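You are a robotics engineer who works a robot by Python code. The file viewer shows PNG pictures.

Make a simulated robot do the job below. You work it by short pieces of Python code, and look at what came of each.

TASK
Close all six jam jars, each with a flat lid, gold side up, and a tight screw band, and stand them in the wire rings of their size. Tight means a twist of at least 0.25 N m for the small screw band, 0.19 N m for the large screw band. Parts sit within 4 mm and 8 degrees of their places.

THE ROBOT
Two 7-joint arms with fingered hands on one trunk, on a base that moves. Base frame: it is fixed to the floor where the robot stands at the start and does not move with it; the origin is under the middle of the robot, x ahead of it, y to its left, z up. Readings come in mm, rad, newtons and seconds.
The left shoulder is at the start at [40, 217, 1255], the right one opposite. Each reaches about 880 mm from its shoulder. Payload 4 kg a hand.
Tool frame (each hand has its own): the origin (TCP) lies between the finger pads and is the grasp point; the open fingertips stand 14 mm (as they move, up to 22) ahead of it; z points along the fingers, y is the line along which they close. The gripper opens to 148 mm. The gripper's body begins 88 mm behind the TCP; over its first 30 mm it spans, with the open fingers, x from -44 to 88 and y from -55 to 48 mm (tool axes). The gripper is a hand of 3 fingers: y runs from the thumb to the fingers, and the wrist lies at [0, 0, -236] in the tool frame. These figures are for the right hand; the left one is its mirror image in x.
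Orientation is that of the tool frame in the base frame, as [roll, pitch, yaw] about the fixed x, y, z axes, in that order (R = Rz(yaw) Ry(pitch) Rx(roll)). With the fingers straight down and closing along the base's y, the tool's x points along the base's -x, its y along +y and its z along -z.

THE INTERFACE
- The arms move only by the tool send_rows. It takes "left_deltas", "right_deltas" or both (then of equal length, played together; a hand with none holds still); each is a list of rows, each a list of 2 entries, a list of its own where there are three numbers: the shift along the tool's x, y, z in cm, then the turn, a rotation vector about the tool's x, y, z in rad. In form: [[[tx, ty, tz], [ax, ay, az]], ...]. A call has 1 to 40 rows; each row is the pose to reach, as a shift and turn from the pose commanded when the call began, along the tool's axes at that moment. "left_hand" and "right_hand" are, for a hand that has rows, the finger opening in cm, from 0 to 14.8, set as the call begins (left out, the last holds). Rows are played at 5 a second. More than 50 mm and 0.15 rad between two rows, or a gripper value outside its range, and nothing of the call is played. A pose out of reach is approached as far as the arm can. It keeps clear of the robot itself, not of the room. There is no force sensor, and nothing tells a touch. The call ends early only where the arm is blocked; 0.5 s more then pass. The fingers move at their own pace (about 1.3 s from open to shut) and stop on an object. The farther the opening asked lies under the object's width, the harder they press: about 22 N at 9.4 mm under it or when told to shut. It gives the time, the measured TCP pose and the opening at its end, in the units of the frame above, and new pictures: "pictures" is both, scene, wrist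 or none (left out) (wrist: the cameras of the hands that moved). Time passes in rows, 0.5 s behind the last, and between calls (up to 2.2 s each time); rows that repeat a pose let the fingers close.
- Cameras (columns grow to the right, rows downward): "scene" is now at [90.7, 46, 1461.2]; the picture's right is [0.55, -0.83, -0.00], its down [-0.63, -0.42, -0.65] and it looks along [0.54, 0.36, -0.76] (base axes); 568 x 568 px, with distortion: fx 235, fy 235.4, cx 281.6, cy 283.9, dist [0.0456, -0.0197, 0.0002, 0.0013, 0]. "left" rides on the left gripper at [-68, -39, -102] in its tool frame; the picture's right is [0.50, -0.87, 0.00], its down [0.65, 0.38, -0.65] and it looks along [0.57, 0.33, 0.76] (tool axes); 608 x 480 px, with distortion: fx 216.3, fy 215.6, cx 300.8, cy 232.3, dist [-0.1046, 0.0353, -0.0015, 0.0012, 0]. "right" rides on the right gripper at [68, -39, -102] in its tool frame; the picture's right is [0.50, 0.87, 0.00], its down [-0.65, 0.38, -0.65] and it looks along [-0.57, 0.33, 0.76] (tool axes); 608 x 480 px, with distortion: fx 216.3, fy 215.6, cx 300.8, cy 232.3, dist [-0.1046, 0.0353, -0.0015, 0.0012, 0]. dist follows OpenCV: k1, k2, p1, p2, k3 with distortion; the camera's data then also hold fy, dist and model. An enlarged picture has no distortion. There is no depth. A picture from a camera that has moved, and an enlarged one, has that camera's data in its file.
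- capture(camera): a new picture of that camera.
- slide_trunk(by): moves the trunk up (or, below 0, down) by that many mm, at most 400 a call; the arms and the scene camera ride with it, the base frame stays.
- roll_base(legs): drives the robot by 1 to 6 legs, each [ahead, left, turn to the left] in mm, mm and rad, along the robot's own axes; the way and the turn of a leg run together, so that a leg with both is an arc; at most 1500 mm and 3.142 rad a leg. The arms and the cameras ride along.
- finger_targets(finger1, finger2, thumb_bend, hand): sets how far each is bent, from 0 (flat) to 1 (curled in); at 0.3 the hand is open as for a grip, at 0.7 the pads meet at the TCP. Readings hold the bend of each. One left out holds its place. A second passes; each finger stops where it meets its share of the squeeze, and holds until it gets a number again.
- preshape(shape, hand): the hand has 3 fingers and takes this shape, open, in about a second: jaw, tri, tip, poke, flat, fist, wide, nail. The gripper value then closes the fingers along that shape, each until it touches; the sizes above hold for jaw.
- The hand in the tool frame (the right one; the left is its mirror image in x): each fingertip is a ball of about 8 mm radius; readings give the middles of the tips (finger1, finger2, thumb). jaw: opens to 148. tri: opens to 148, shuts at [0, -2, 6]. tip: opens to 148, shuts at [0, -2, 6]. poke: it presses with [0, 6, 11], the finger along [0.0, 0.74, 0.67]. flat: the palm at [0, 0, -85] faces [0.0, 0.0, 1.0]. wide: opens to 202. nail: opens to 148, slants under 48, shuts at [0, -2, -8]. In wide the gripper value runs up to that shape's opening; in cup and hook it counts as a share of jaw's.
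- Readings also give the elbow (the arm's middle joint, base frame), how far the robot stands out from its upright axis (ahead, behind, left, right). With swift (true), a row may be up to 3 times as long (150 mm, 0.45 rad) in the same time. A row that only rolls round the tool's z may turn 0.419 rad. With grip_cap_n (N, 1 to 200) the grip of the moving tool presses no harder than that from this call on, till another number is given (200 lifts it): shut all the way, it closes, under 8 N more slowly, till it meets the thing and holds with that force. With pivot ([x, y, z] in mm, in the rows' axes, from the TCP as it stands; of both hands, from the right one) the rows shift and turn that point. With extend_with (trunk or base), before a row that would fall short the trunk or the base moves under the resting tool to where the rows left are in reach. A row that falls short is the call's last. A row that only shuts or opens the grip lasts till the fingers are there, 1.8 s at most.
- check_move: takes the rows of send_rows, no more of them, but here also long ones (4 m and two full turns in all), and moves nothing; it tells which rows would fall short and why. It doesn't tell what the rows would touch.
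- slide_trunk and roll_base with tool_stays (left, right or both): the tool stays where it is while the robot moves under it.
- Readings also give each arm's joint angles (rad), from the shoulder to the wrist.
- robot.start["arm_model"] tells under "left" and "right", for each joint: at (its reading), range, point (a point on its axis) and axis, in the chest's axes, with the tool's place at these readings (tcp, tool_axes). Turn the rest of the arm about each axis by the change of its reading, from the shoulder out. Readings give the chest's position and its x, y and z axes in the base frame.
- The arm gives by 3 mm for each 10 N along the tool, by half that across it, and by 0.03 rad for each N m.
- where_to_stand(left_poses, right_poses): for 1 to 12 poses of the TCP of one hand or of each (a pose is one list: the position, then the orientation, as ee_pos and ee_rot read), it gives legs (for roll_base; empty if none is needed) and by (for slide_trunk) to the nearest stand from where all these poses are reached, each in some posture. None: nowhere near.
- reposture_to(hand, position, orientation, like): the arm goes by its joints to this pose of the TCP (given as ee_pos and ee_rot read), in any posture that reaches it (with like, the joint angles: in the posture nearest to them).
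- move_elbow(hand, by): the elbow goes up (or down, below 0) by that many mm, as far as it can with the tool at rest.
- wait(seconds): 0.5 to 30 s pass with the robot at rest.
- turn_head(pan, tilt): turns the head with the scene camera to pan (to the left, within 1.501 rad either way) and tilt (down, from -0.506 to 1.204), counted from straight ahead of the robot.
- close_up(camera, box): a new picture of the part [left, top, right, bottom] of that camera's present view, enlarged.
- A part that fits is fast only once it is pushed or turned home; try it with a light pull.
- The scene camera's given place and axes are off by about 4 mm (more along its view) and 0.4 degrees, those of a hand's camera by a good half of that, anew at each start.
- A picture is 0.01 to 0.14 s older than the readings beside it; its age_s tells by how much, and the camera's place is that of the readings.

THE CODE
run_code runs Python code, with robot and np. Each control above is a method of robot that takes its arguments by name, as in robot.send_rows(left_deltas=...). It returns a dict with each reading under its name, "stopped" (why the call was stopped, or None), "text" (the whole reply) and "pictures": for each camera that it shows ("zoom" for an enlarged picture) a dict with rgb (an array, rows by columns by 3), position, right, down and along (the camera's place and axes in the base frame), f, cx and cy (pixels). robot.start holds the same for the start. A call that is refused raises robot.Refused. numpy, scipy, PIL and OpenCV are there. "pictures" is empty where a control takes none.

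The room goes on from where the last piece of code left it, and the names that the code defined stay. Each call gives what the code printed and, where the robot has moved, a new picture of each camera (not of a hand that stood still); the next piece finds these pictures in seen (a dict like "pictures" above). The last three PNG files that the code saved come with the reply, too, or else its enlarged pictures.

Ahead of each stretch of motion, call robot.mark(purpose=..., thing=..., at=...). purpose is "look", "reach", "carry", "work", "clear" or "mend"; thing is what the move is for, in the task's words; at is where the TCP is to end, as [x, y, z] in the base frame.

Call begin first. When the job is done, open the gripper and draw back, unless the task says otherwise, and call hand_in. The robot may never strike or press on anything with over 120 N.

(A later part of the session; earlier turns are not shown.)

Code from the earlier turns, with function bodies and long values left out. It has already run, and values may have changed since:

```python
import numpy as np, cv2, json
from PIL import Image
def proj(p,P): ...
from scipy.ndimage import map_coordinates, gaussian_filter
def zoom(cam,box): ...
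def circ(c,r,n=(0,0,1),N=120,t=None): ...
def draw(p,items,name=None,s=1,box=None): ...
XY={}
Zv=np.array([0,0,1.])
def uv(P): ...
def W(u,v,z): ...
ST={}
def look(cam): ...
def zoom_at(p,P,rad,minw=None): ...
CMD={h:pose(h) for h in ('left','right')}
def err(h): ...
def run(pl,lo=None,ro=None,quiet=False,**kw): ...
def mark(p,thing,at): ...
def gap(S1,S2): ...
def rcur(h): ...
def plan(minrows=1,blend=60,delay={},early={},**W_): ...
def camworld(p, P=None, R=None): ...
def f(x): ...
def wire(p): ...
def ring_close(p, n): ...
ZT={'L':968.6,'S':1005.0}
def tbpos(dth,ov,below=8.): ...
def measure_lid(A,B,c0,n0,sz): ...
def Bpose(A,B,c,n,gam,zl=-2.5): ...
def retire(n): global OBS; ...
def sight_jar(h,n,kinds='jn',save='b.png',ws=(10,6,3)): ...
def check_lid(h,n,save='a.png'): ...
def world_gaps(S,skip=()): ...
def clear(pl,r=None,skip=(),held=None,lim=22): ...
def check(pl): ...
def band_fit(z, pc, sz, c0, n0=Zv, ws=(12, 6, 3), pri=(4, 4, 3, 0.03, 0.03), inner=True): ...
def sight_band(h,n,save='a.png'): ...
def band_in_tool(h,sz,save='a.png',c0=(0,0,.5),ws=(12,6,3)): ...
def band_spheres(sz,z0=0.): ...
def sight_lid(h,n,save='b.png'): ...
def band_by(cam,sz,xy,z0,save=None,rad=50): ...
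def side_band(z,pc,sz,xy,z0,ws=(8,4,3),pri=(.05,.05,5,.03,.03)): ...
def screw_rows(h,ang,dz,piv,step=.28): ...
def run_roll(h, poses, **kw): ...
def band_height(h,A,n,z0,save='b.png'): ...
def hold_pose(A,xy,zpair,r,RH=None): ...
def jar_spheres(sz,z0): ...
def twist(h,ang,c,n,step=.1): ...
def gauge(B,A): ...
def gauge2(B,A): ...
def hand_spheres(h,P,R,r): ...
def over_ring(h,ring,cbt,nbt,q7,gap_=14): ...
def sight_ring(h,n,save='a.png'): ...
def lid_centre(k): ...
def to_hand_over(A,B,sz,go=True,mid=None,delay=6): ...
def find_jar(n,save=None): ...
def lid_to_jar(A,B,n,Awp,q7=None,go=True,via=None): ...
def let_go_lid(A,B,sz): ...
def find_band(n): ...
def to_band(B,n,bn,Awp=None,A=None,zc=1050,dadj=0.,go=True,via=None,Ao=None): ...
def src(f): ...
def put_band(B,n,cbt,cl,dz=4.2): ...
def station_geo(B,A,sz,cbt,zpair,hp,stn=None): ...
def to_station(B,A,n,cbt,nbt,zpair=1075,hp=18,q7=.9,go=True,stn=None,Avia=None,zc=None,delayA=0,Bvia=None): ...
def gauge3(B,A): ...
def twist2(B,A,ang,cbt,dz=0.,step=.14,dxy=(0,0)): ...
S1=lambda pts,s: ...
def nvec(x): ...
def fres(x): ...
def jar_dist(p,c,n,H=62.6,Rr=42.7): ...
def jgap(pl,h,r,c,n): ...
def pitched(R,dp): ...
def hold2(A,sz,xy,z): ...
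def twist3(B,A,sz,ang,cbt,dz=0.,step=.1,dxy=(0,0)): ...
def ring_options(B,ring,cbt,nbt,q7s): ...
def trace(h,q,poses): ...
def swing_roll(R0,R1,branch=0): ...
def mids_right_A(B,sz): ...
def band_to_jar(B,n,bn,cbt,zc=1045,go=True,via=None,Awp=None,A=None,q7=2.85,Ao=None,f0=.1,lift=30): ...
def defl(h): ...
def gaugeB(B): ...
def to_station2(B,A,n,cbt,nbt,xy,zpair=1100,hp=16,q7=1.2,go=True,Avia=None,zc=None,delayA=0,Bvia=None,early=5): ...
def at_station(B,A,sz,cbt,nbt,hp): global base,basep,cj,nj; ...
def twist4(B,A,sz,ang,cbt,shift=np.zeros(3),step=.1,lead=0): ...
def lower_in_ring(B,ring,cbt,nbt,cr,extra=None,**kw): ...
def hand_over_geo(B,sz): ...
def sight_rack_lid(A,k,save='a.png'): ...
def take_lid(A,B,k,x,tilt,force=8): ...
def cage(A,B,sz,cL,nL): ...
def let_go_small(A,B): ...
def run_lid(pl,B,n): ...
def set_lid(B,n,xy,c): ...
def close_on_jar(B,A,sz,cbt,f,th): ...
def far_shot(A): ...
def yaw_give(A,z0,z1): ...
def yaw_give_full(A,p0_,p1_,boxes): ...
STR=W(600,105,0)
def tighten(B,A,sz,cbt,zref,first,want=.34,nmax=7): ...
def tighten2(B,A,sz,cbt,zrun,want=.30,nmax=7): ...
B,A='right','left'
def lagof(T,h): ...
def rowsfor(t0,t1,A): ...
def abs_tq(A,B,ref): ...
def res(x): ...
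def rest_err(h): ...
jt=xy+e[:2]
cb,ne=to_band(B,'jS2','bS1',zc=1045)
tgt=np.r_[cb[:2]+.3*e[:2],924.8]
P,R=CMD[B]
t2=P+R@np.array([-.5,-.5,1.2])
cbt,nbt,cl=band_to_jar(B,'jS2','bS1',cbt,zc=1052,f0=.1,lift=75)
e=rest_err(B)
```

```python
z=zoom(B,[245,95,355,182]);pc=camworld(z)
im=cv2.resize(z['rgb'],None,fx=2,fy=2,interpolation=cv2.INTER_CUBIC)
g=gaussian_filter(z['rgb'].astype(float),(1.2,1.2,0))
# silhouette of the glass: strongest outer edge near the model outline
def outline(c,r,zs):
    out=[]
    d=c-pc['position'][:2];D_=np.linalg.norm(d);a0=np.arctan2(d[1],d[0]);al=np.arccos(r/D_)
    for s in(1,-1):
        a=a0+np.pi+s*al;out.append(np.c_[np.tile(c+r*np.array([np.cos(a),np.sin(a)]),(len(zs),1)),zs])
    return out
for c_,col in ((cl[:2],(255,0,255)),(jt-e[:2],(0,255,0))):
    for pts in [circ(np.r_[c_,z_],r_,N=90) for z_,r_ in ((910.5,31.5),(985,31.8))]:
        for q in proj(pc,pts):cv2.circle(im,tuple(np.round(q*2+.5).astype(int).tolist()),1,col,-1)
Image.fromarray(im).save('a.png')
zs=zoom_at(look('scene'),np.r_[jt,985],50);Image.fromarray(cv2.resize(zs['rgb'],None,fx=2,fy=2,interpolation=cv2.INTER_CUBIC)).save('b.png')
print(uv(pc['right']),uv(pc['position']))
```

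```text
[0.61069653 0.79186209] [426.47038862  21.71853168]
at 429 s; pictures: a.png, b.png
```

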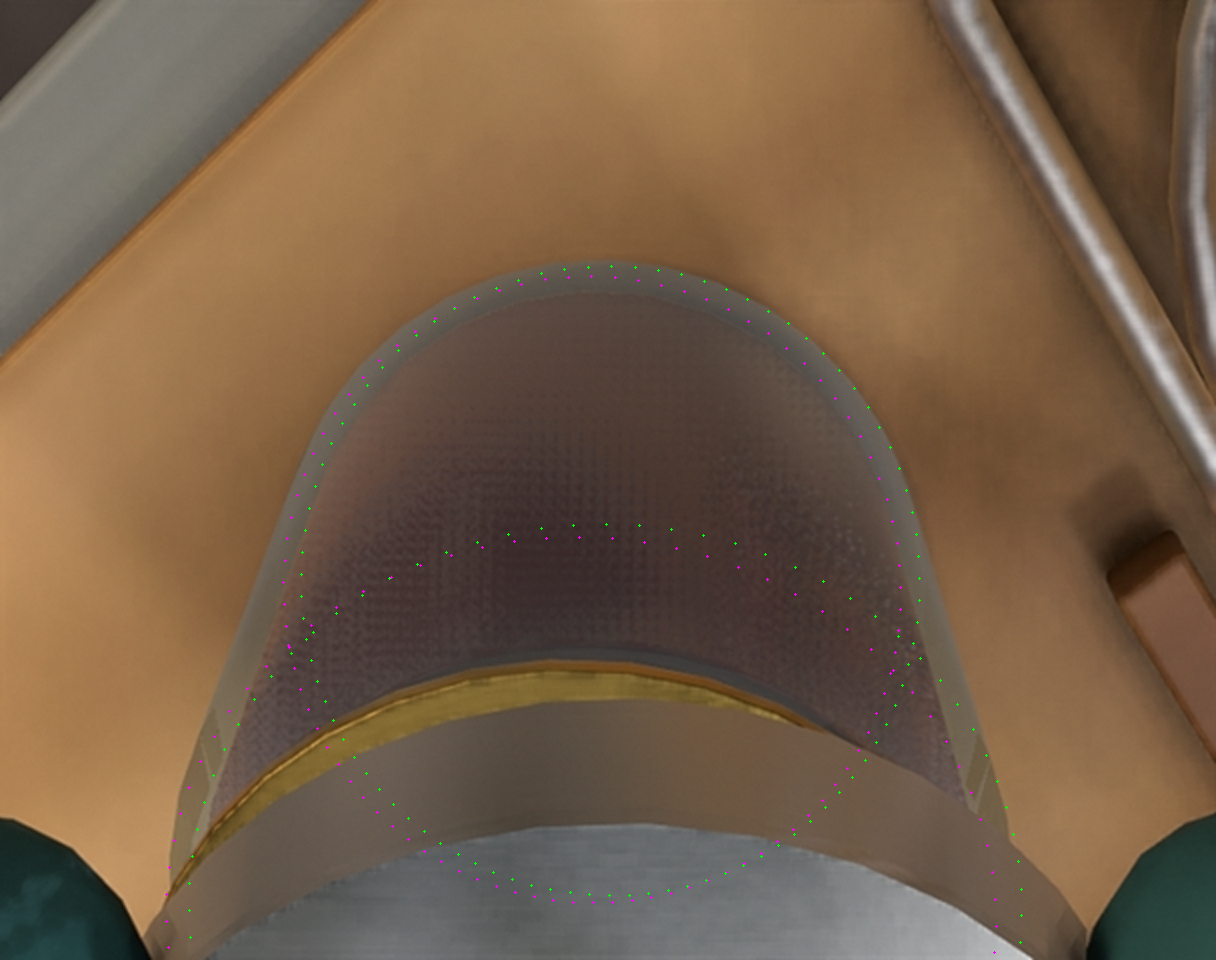

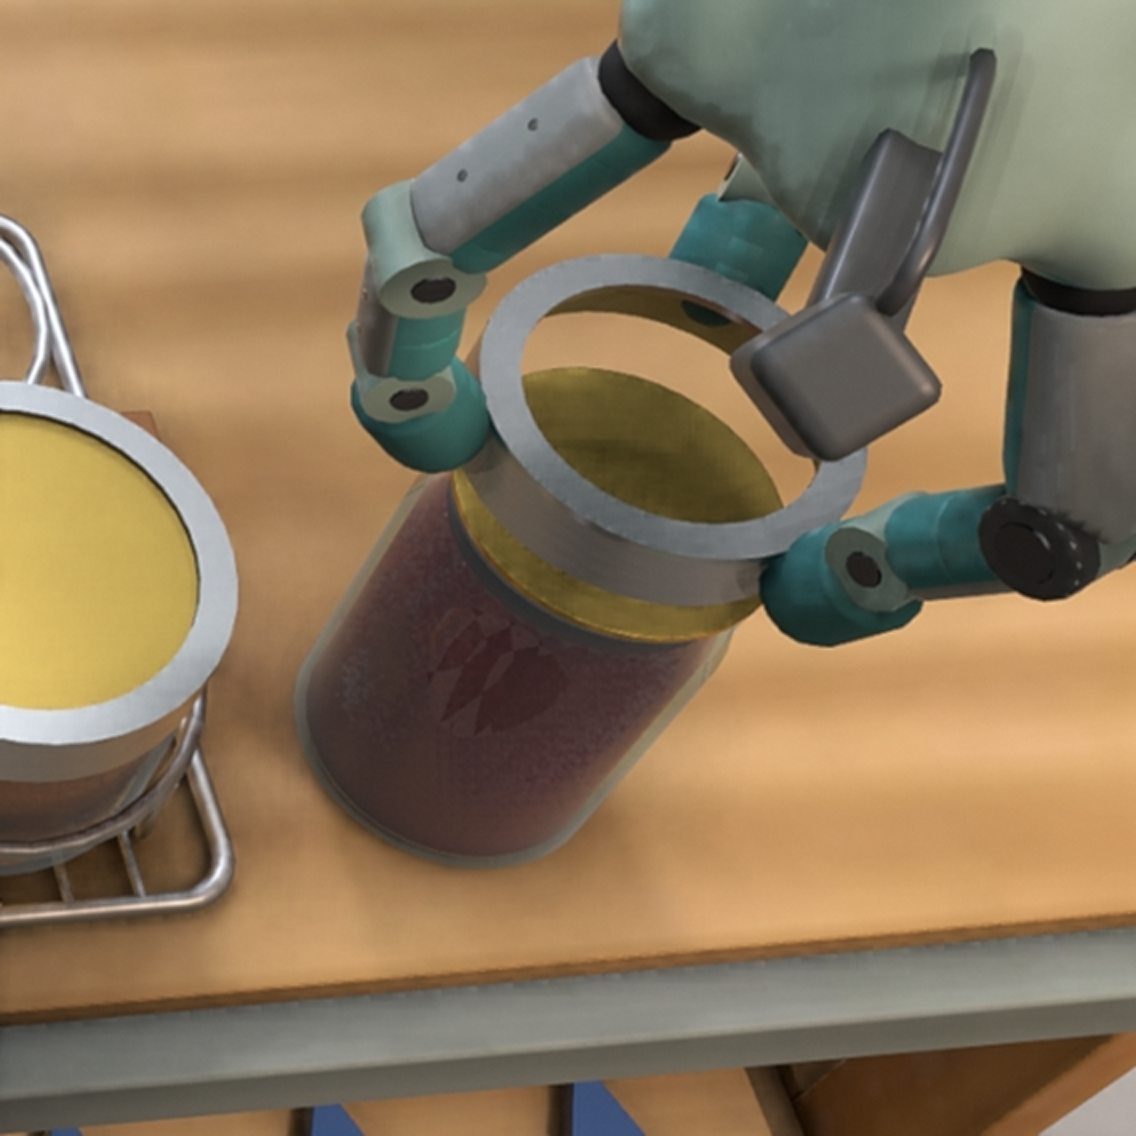

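```python
cl2=cl.copy();cl2[:2]=cl[:2]+.3*(jt-e[:2]-cl[:2])
cbt,nbt=put_band(B,'jS2',cbt,cl2,dz=3.8)
e=rest_err(B);print('err',uv(e).round(1),e[2].round(1),'band top above rim',(CMD[B][0][2]+e[2]-cbt[2]-ZT['S']).round(1))
zs=zoom_at(look('scene'),np.r_[jt,975],60);draw(zs,[],'b.png')
```

```text
right t 430.7 uvz [ 487.4  -28.1 1012.2] err [-0.8  2.3  3.4] [ 0.001 -0.003  0.002] open 60.9 q [ 2.    1.1  -2.15  2.3  -2.01  1.54 -2.84] elb [ 344. -262. 1322.]
band in tool [-0.6  1.5 -1.2] [-0.001 -0.001 -1.   ] 210
err [-1.8  1.5] 3.4 band top above rim 8.4
at 431 s; pictures: scene, right, a.png, b.png
```

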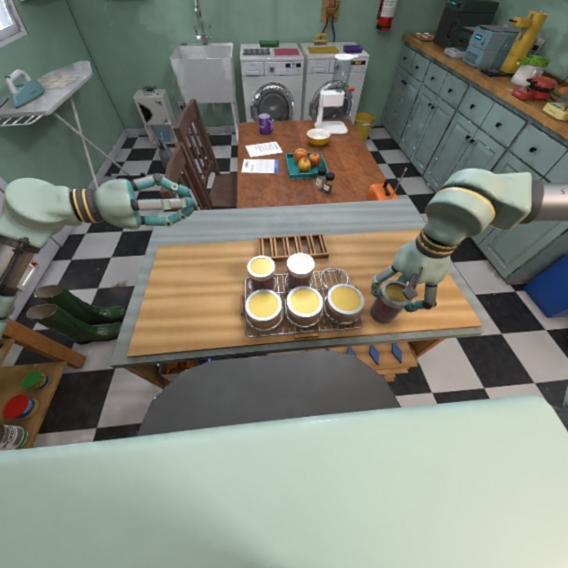

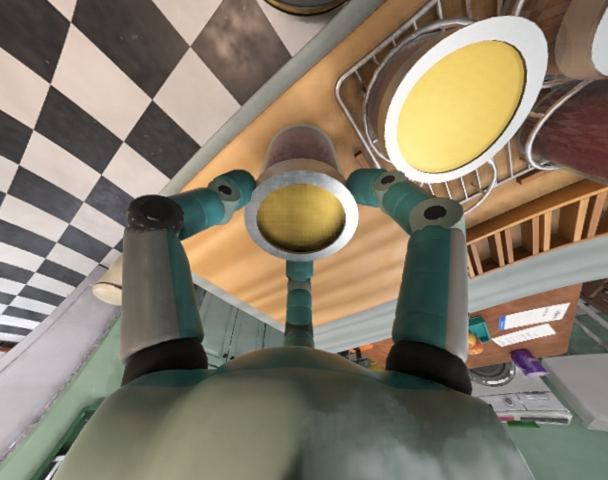

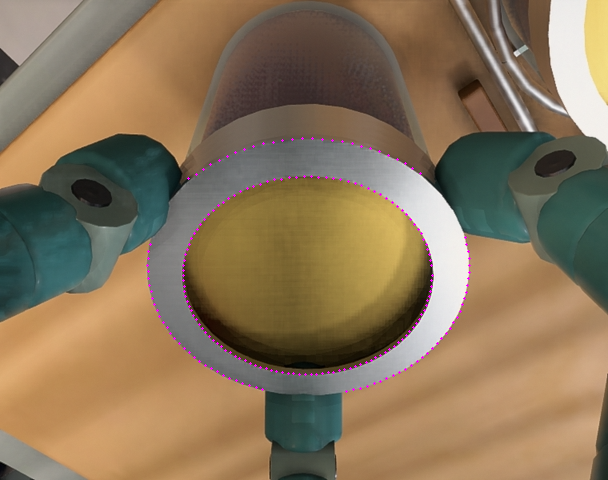

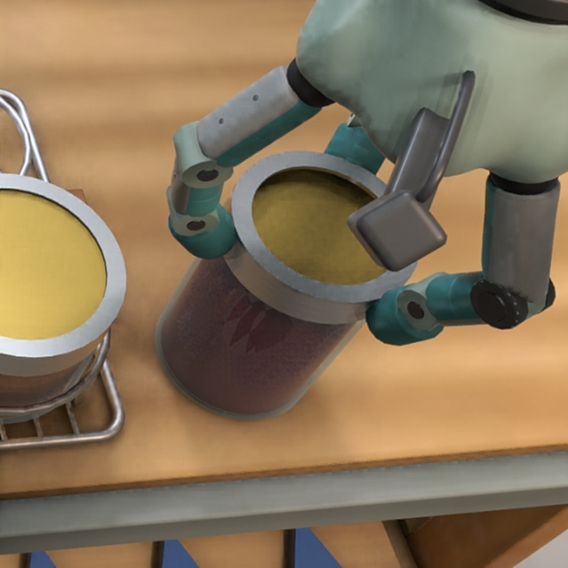

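```python
pl=screw_rows(B,5.7,-4.5,np.array([-.5,1.3,0]))
g,ww=clear(pl,skip=('jS2',));assert check(pl) or True
mark('work','small screw band',pl[B][-1][0]);run_roll(B,pl[B])
cbt,nbt=band_in_tool(B,'S',c0=cbt)
e=rest_err(B);print('err',uv(e).round(1),e[2].round(1),'band top above rim',(CMD[B][0][2]+e[2]-cbt[2]-ZT['S']).round(1),defl(B))
zs=zoom_at(look('scene'),np.r_[jt,975],60);draw(zs,[],'b.png')
```

```text
N 22 hands (361.3, 4) near {}
right hand would fall short: row 13, 14, 15, 16, 17, 18, 19, 20, 21, 22 (row 13: joint 3, 7 at its end (1 is at the shoulder); short by 2.0 mm and 2.601 rad; another posture of the arm reaches the last pose; with extend_with the robot looks for a place from which the rows are in reach)
right fingertips at the last pose, as now bent (base frame): [[447.0, 151.0, 998.0], [510.0, 132.0, 999.0], [463.0, 87.0, 999.0]]
right t 435.7 uvz [ 488.4  -27.8 1005.7] err [-0.1  3.4  1.4] [0.003 0.003 0.005] open 61.4 q [ 1.41  1.16 -1.44  2.29 -2.26  1.95  2.66] elb [ 342. -270. 1237.]
band in tool [-0.3  1.2 -2. ] [-0.002  0.003 -1.   ] 183
err [0.2 1.4] 2.2 band top above rim 3.6 [-1.2 -0.9]
at 436 s; pictures: scene, right, a.png, b.png
```

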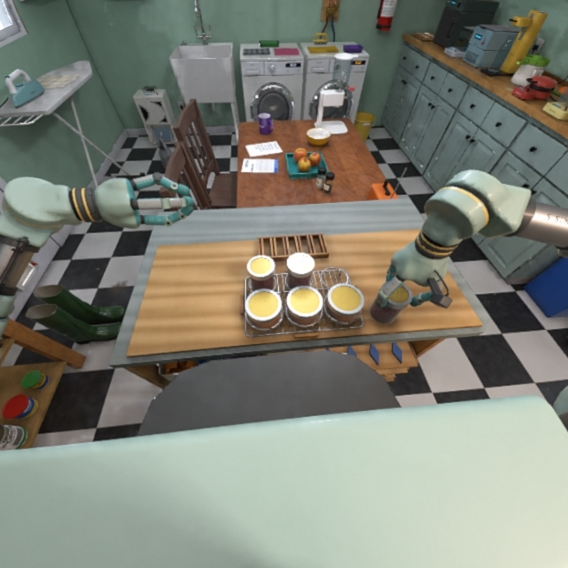

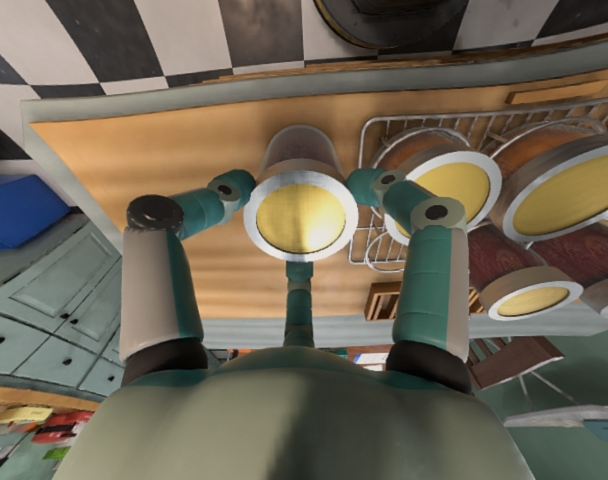

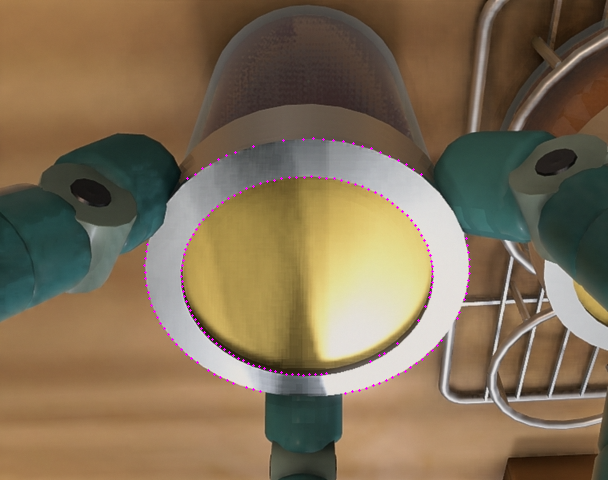

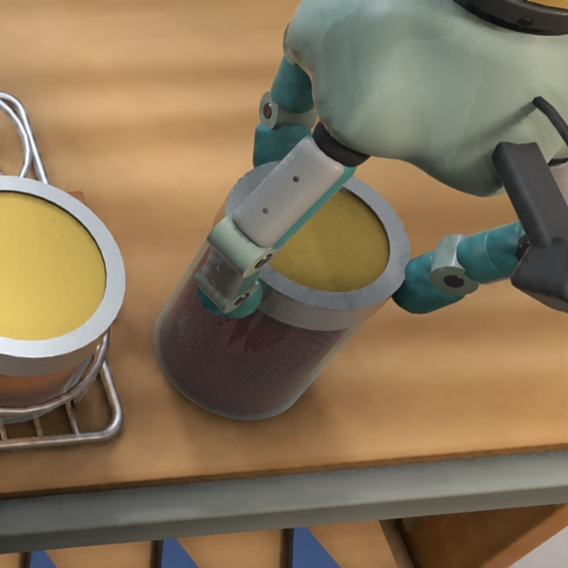

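```python
pl=to_station2(B,A,'jS2',cbt,nbt,STR[:2],zpair=1140,hp=50,q7=1.2,go=False,delayA=11,zc=1160,early=6)
for i in range(len(pl[A])):
    SB=hand_spheres(B,*pl[B][i],rcur(B));J=jar_spheres('S',cbt[2]);J=np.c_[pl[B][i][0]+J[:,:3]@pl[B][i][1].T,J[:,3]];SA=hand_spheres(A,*pl[A][i],60)
    print(i,np.r_[uv(pl[A][i][0]),pl[A][i][0][2]].round(),np.r_[uv(pl[B][i][0]),pl[B][i][0][2]].round(),round(float(gap(SA,SB)),1),round(float(gap(SA,J)),1),{k:round(float(v)) for k,v in world_gaps(J,('board',)).items() if v<30})
```

```text
N 25 hands (13.6, 24) near {'r:rack': (19.9, 3)}
dy 1.3087657275298474
[15.5, 13.0, 12.4, 13.3, 16.2, 19.5, 23.0, 26.5, 23.8, 20.1]
0 [ 670.  430. 1150.] [ 489.  -31. 1008.] 396.5 446.7 {'rack': 21}
1 [ 670.  430. 1150.] [ 489.  -31. 1018.] 396.3 443.1 {'rack': 21}
2 [ 670.  430. 1150.] [ 489.  -30. 1029.] 394.4 438.6 {'rack': 20}
3 [ 670.  430. 1150.] [ 492.  -28. 1044.] 390.2 430.4 {'rack': 20}
4 [ 670.  430. 1150.] [ 495.  -23. 1065.] 384.7 419.6 {'J1': 28}
5 [ 670.  430. 1150.] [ 499.  -19. 1087.] 379.1 409.4 {'J1': 27}
6 [ 670.  430. 1150.] [ 502.  -15. 1108.] 374.7 400.0 {}
7 [ 670.  430. 1150.] [ 507.   -9. 1129.] 370.2 390.5 {}
8 [ 670.  430. 1150.] [ 515.    0. 1147.] 362.0 377.5 {}
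9 [ 670.  430. 1150.] [ 523.   10. 1158.] 348.9 365.5 {}
10 [ 670.  430. 1150.] [ 531.   20. 1164.] 333.2 353.0 {}
11 [ 667.  424. 1150.] [ 542.   32. 1169.] 309.9 332.5 {}
12 [ 659.  407. 1149.] [ 553.   45. 1172.] 274.5 298.8 {}
13 [ 645.  378. 1149.] [ 564.   58. 1176.] 229.0 253.3 {}
14 [ 627.  341. 1148.] [ 575.   71. 1179.] 179.9 202.0 {}
15 [ 610.  305. 1147.] [ 585.   84. 1182.] 136.9 153.9 {}
16 [ 592.  269. 1147.] [ 594.   94. 1185.] 104.9 113.8 {}
17 [ 577.  235. 1145.] [ 599.  100. 1186.] 78.3 86.3 {}
18 [ 573.  210. 1143.] [ 601.  103. 1187.] 54.0 68.3 {}
19 [ 574.  191. 1140.] [ 601.  103. 1187.] 39.8 54.6 {}
20 [ 578.  173. 1136.] [ 601.  103. 1187.] 28.3 40.1 {}
21 [ 584.  155. 1132.] [ 601.  103. 1187.] 21.1 26.8 {}
22 [ 589.  137. 1128.] [ 601.  103. 1187.] 17.1 17.3 {}
23 [ 595.  121. 1124.] [ 601.  103. 1187.] 14.0 13.7 {}
24 [ 597.  115. 1122.] [ 601.  103. 1187.] 13.6 14.2 {}
at 436 s; pictures: scene
```

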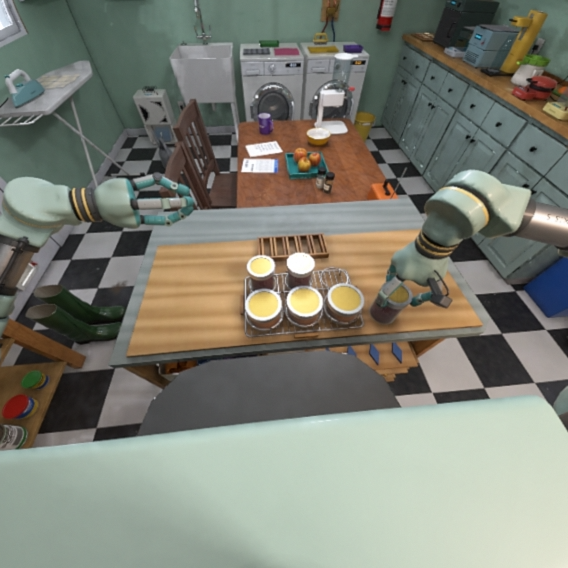

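```python
cbt,nbt=to_station2(B,A,'jS2',cbt,nbt,STR[:2],zpair=1140,hp=50,q7=1.2,go=True,delayA=11,zc=1160,early=6)
```

```text
N 25 hands (13.6, 24) near {'r:rack': (19.9, 3)}
dy 1.3087657275298474
right t 441.9 uvz [ 600.7  103.  1187.7] err [-0.5  0.5  1. ] [-0.     0.004 -0.006] open 60.4 q [ 1.93  0.62 -1.56  1.75 -1.99  2.15  1.28] elb [ 461. -134. 1370.]
left t 441.9 uvz [ 596.6  113.6 1121.8] err [-0.2 -1.3 -0.6] [0.    0.    0.004] open 100.8 q [ 0.81  0.25 -0.9   2.04 -2.53  0.99  0.87] elb [ 439.  557. 1027.]
[[-51.4, 30.5, 6.0], [51.1, 30.4, 6.1], [-0.4, -58.6, 6.2]] [0.42, 0.42, 0.43]
band in tool [-0.6  0.9 -0.2] [-0.012 -0.003 -1.   ] 157
pair: above bottom 50.5, beyond axis 0.3, towards thumb -0.1
at 442 s; pictures: scene, right, left, a.png, b.png
```

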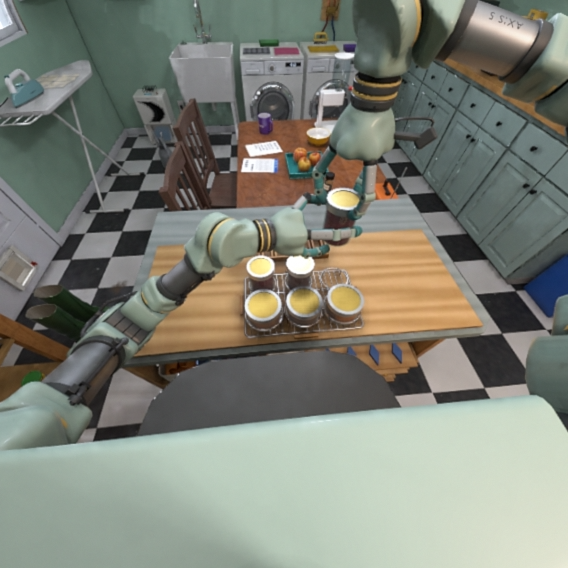

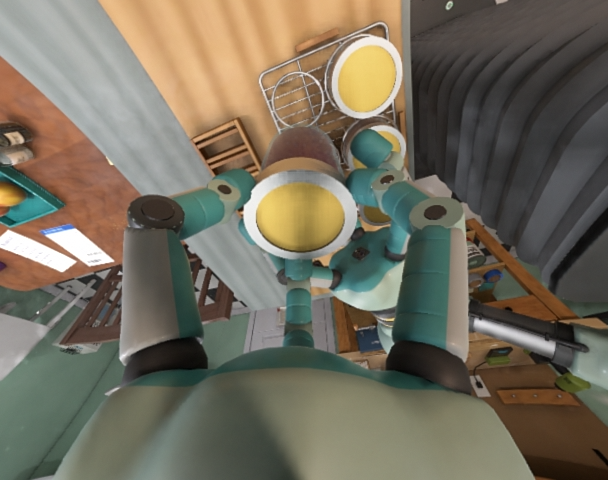

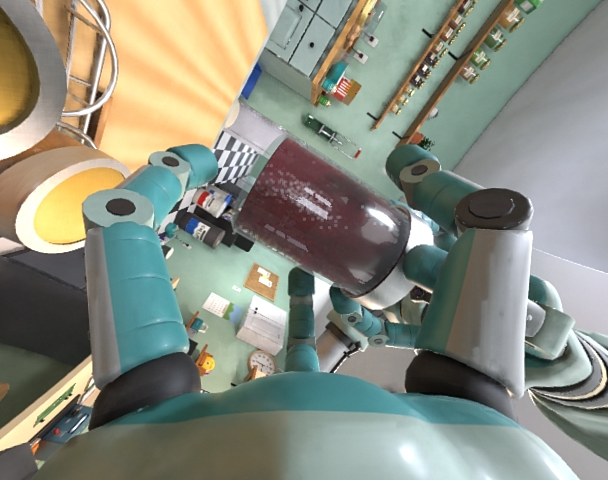

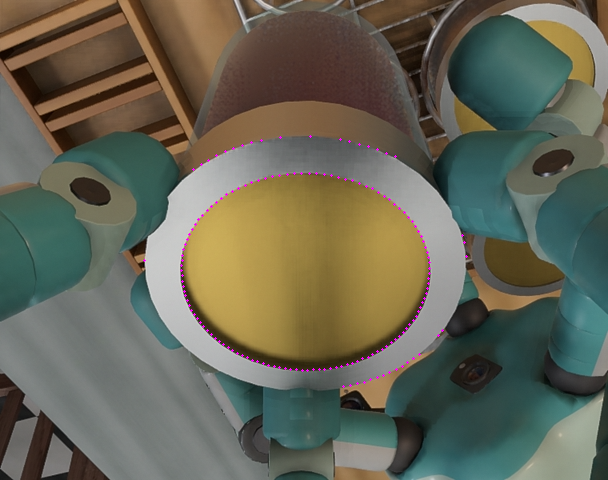

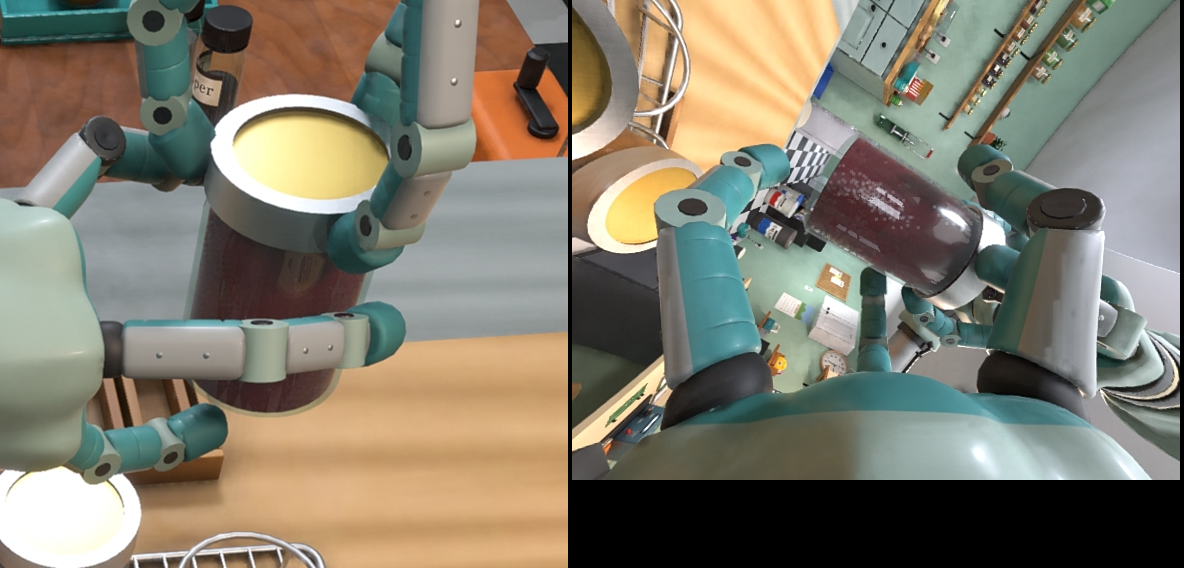

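```python
z_un=far_shot(A);ref=dict(ST)
cbt,nbt=close_on_jar(B,A,'S',cbt,.58,.52)
abs_tq(A,B,ref);z_cl=far_shot(A);yaw_give(A,z_un,z_cl)
```

```text
[0.42, 0.5, 0.52]
torque: B 0.07  A 0.03 N m A tips [[-51.4, 30.5, 6.0], [36.5, 25.0, 7.1], [-0.2, -40.1, 4.9]] B [[33.7, 18.7, 6.1], [-31.8, 20.2, 5.3], [1.0, -37.2, 6.2]]
{'left': array([0.3, 2.3, 2.2]), 'right': array([-1.3,  0.8, -1.2])} [0.7 1.6]
band in tool [0.2 1.3 0. ] [-0.01  0.   -1.  ] 174
pair distance 74.8 mid [18.2 -7.6  6. ] jar tilt uv [0.013 0.002]
A: rot [-0.0009 -0.0004 -0.001 ] shift [-2.1  1.   2.2] -> twist 0.11 (raw 0.03)
holding hand gave [-0.0023  0.0014  0.0005] -> -0.02 N m 183 of 192
at 443 s; pictures: scene, left, a.png, b.png
```

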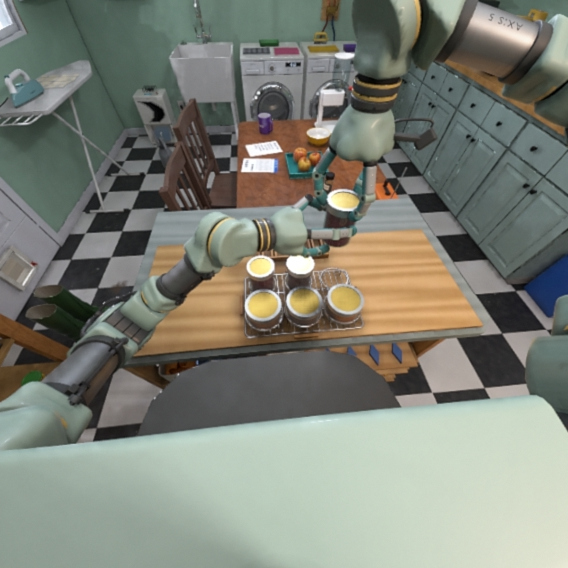

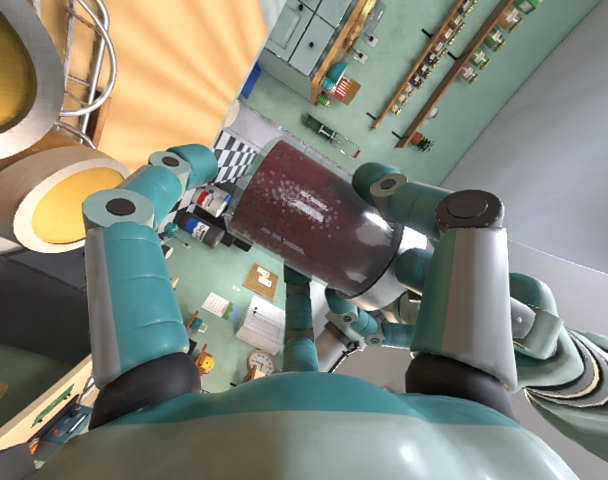

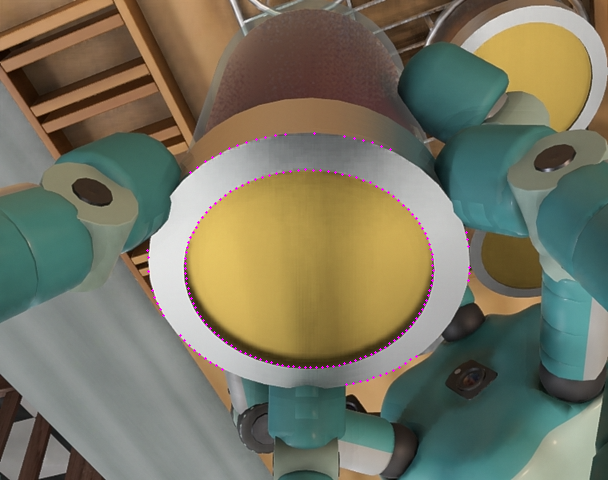

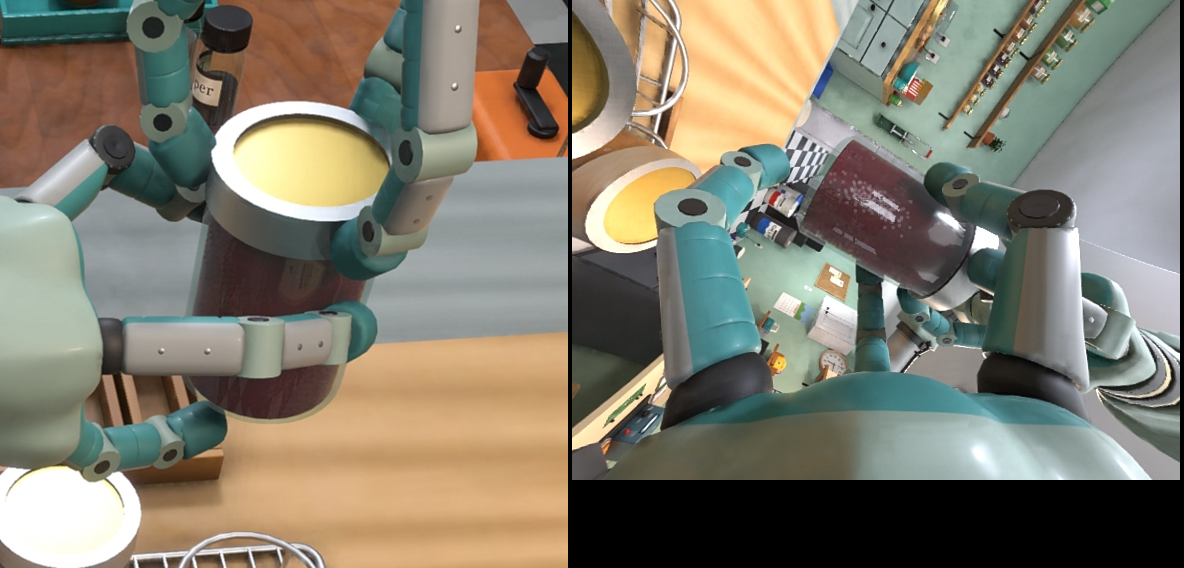

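```python
mark('work','small screw band',CMD[B][0])
cbt,nbt,T=tighten(B,A,'S',cbt,z_un,W(-.4,-.7,-2.8),want=.33,nmax=7)
abs_tq(A,B,ref)
```

```text
torque: B 0.23  A -0.05 N m A tips [[-51.4, 30.5, 6.0], [37.1, 25.9, 6.7], [1.2, -38.8, 5.4]] B [[33.8, 20.1, 6.9], [-31.8, 20.2, 5.3], [1.0, -37.2, 6.2]]
t 444.4 q7 1.494 lag [-0.5  1.6] {'left': array([1.1, 1.2, 0.5]), 'right': array([-0.5, -1.2, -0.4])}
band in tool [ 0.1  1.3 -0.1] [-0.01  -0.011 -1.   ] 167
holding hand gave [-0.0001  0.0035  0.0019] -> -0.06 N m 179 of 192
A: rot [-0.0036  0.0009  0.0016] shift [-0.8  1.5  0.5] -> twist 0.05 (raw -0.05)
at 444 s; pictures: scene, right, a.png, b.png
```

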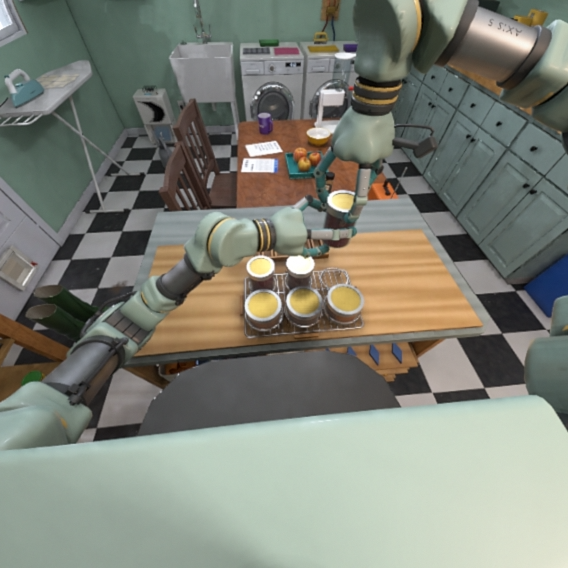

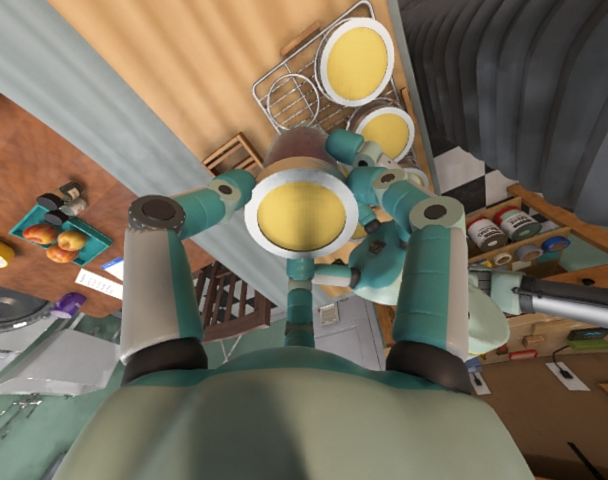

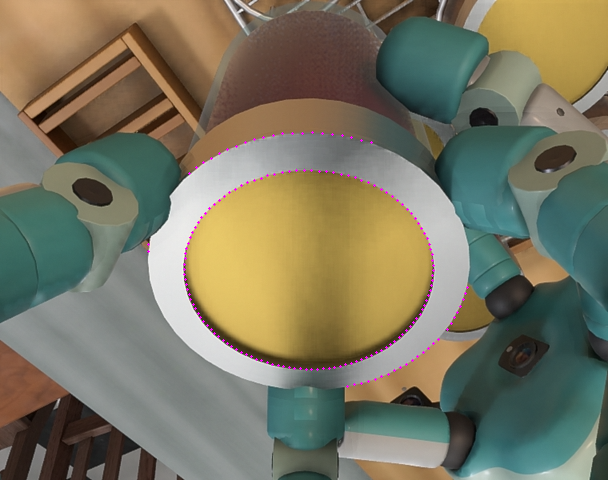

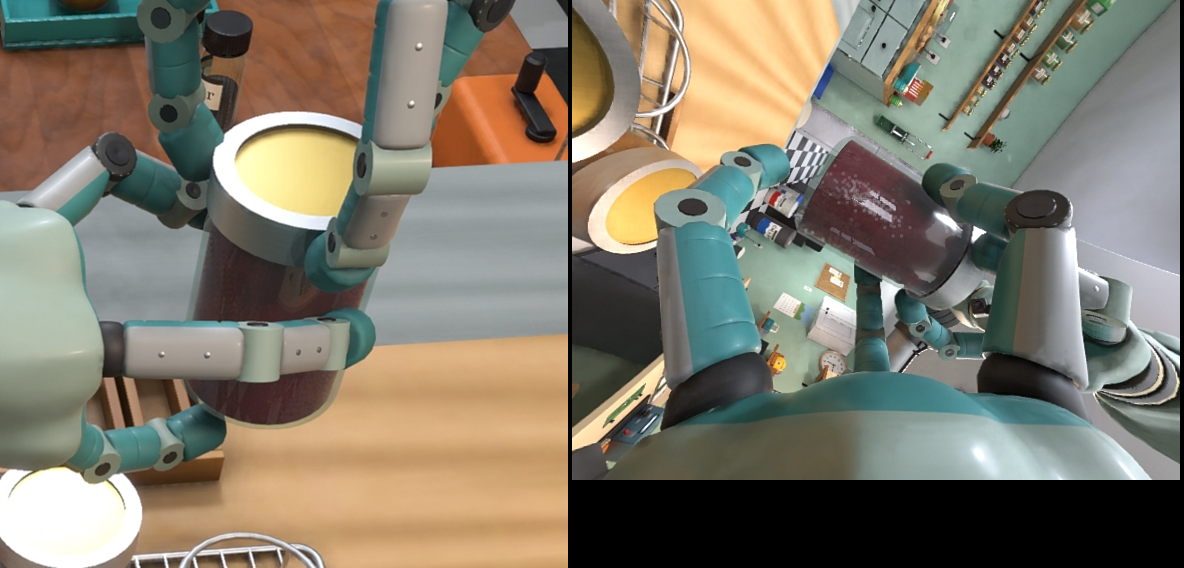

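```python
def tighten3(cbt,T,want=.33,nmax=8):
    for i in range(nmax):
        st=.22 if T<.03 else float(np.clip((want+.05-T)/1.2,.06,.18))
        if abs(ST[B+'_joint angles'][6])+st>2.96:print('wrist at its end');break
        sh=Zv*np.clip(err(B)[0][2]-.3,-.8,0);Tb=np.array(ST[A+'_fingertips'])
        cbt,nbt,tq,lag=twist4(B,A,'S',st,cbt,sh);Tp=T;T=yaw_give(A,z_un,far_shot(A));abs_tq(A,B,ref)
        if T>=want or abs(lag)>3.8 or cbt[2]>1.5 or -nbt[2]<.9988 or T<Tp-.08 or np.abs(np.array(ST[A+'_fingertips'])-Tb).max()>4:break
    return cbt,nbt,T
cbt,nbt,T=tighten3(cbt,T)
```

```text
torque: B 0.20  A 0.00 N m A tips [[-51.4, 30.5, 6.0], [37.1, 25.9, 6.7], [1.2, -38.8, 5.4]] B [[33.8, 20.1, 6.9], [-32.7, 19.6, 6.0], [1.0, -37.2, 6.2]]
t 445.5 q7 1.703 lag [-0.5  0.6] {'left': array([1.2, 1.2, 0.4]), 'right': array([-0.8, -1.2, -0.8])}
band in tool [-0.2  1.1 -0.2] [-0.014 -0.006 -1.   ] 169
holding hand gave [0.     0.0037 0.0018] -> -0.06 N m 181 of 192
A: rot [-0.0039  0.0019 -0.0001] shift [-0.7  1.5  0.4] -> twist 0.11 (raw 0.00)
torque: B 0.27  A 0.05 N m A tips [[-51.4, 30.5, 6.0], [37.1, 25.9, 6.7], [1.2, -38.8, 5.4]] B [[32.7, 20.3, 6.1], [-32.7, 19.6, 6.0], [1.0, -37.2, 6.2]]
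t 446.7 q7 1.918 lag [-1.2  0.6] {'left': array([0.8, 1. , 0.7]), 'right': array([-1.3, -1. , -1.2])}
band in tool [-0.3  0.9 -0.2] [-0.017 -0.001 -1.   ] 163
holding hand gave [-0.0007  0.0036  0.0001] -> -0.00 N m 190 of 192
A: rot [-0.0064 -0.0001 -0.0014] shift [-0.7  1.   0.7] -> twist 0.12 (raw 0.05)
torque: B 0.40  A 0.25 N m A tips [[-51.4, 30.5, 6.0], [35.6, 26.8, 7.9], [1.2, -38.8, 5.4]] B [[35.0, 18.1, 5.5], [-31.8, 19.9, 5.9], [-0.1, -38.3, 6.1]]
t 448.0 q7 2.122 lag [1.8 1.3] {'left': array([-0.6,  0.9, -0.2]), 'right': array([-0.8, -0.8, -1.6])}
band in tool [ 0.5  0.5 -0. ] [-0.007  0.005 -1.   ] 154
holding hand gave [-0.0007  0.0029 -0.0055] -> 0.18 N m 179 of 192
A: rot [-0.0024  0.0008 -0.0075] shift [-1.1 -0.3 -0.2] -> twist 0.23 (raw 0.25)
torque: B 0.35  A 0.42 N m A tips [[-51.4, 30.5, 6.0], [35.3, 26.8, 6.6], [0.2, -39.5, 6.0]] B [[34.5, 19.5, 5.8], [-31.6, 18.8, 6.5], [-0.1, -38.3, 6.1]]
t 449.0 q7 2.271 lag [0.4 0.5] {'left': array([-1.2,  3.1,  1.5]), 'right': array([-1.7, -1.2, -1. ])}
band in tool [0.5 0.4 0. ] [-0.004  0.013 -1.   ] 150
holding hand gave [-0.0019  0.003  -0.0101] -> 0.34 N m 179 of 188
A: rot [-0.0032 -0.     -0.0127] shift [-3.3 -0.1  1.5] -> twist 0.41 (raw 0.42)
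at 449 s; pictures: scene, right, a.png, b.png
```

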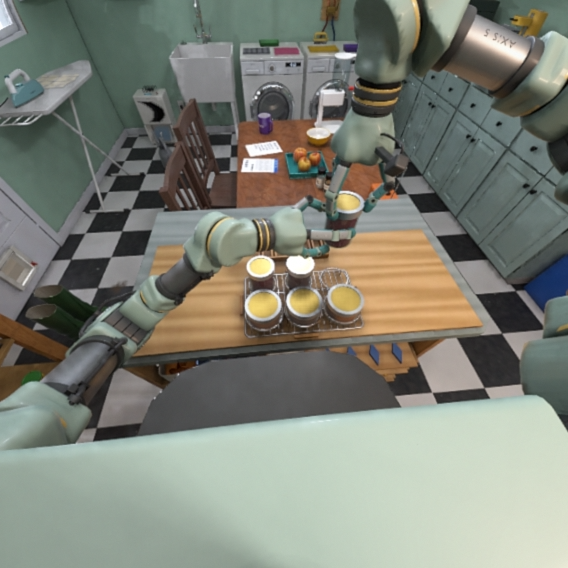

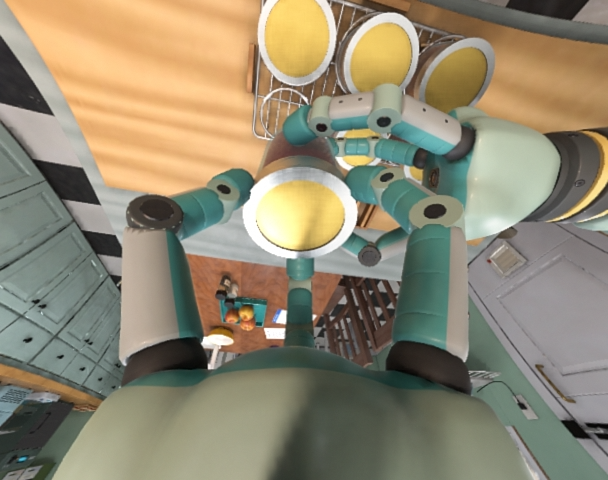

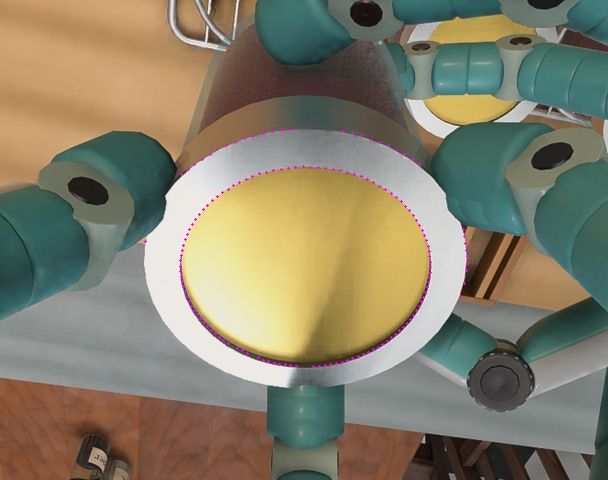

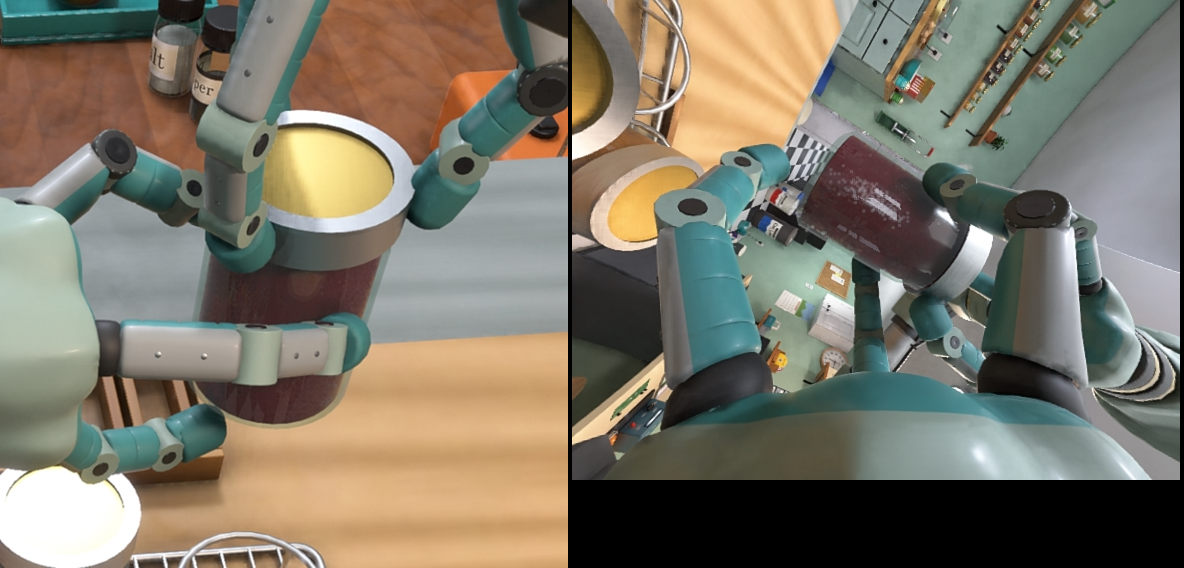

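```python
cbt,nbt,tq,lag=twist4(B,A,'S',.06,cbt,W(0,0,-.6))
z1=far_shot(A);T=yaw_give(A,z_un,z1);abs_tq(A,B,ref)
```

```text
torque: B 0.35  A 0.20 N m A tips [[-51.4, 30.5, 6.0], [34.0, 27.3, 6.9], [0.0, -39.1, 4.7]] B [[33.9, 20.0, 6.6], [-33.1, 19.4, 5.6], [-0.1, -38.3, 6.1]]
t 450.1 q7 2.335 lag [-0.4  0.3] {'left': array([-0.2,  1.2,  1.1]), 'right': array([-1.5,  2.2, -1.8])}
band in tool [0.1 0.4 0.1] [-0.028  0.003 -1.   ] 141
holding hand gave [ 0.0009  0.0035 -0.0048] -> 0.16 N m 184 of 192
A: rot [-0.003   0.0023 -0.0061] shift [-1.2  0.2  1.1] -> twist 0.21 (raw 0.20)
at 450 s; pictures: scene, right, a.png, b.png
```

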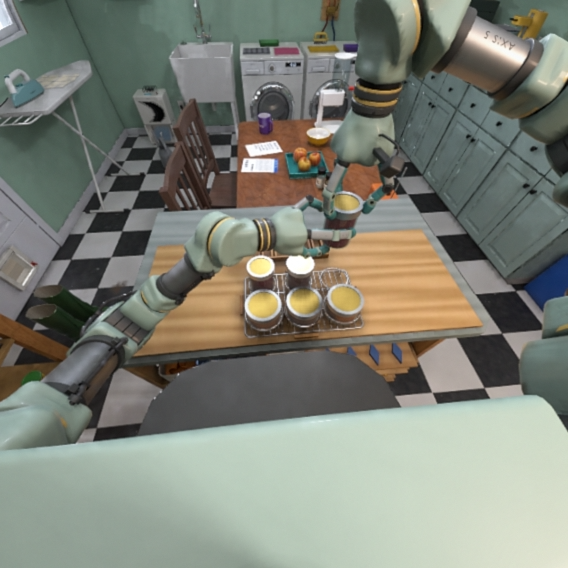

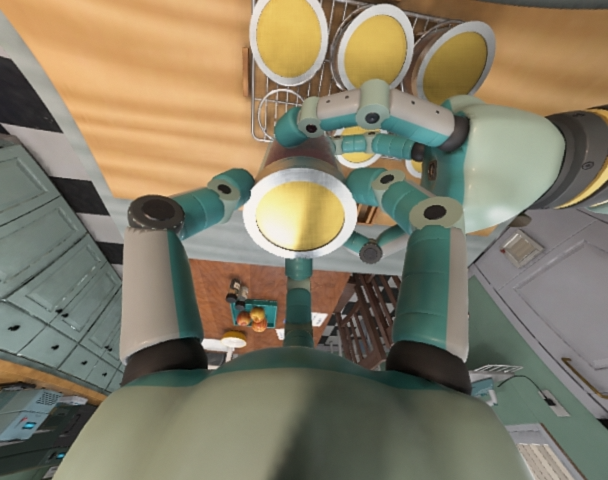

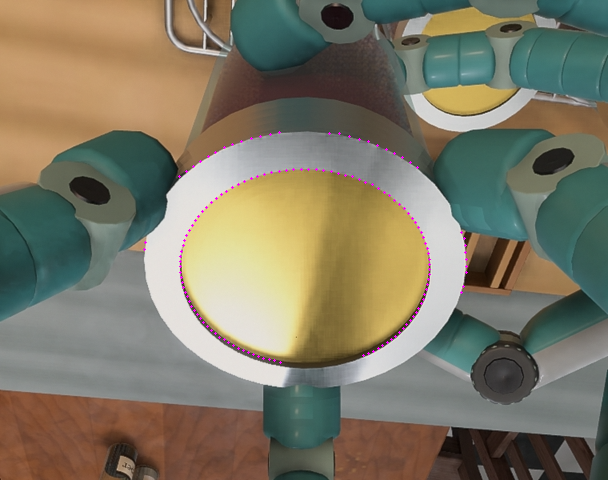

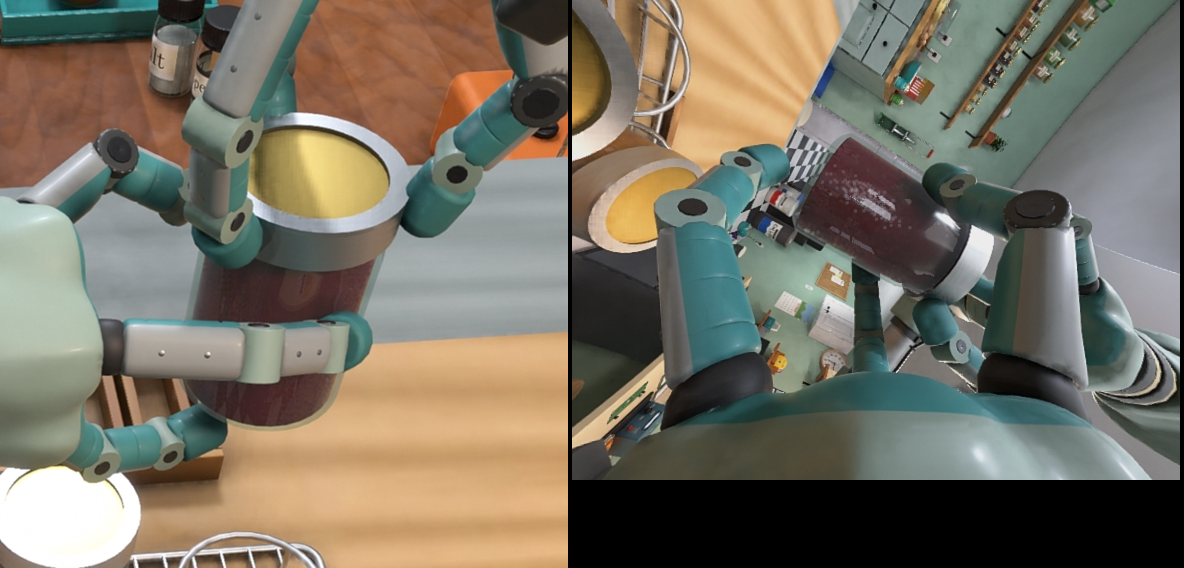

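```python
import os,glob
fs=sorted(glob.glob('*_*.png'),key=os.path.getmtime)[-70:];print(fs)
```

```text
[]
at 450 s; pictures: none, as the robot has not moved
```

```python
print(os.getcwd(),os.listdir('.')[:50]);p=look(A);print({k:(v if k!='rgb' else v.shape) for k,v in p.items()})
r=robot.capture(camera='left');print(r['text'])
```

```text
/workdir/runs/start0 ['now.json', '.link', '.new', 'a.png', '.mark', 'c.png', '.shown', 'printed.txt', 'pics', 'b.png']
{'position': array([ 522.9209098 ,  420.59888567, 1106.30771908]), 'right': array([0.5188, 0.1414, 0.8432]), 'down': array([-0.8546,  0.0604,  0.5157]), 'along': array([ 0.022 , -0.9881,  0.1523]), 'f': 216.3, 'cx': 300.8, 'cy': 232.3, 'fy': 215.6, 'dist': array([-0.1046,  0.0353, -0.0015,  0.0012,  0.    ]), 'model': 'radial', 'age_s': 0.037, 'rgb': (480, 608, 3), 'cam': 'left', 'fused': True}
taken
at 450 s; pictures: none, as the robot has not moved
```

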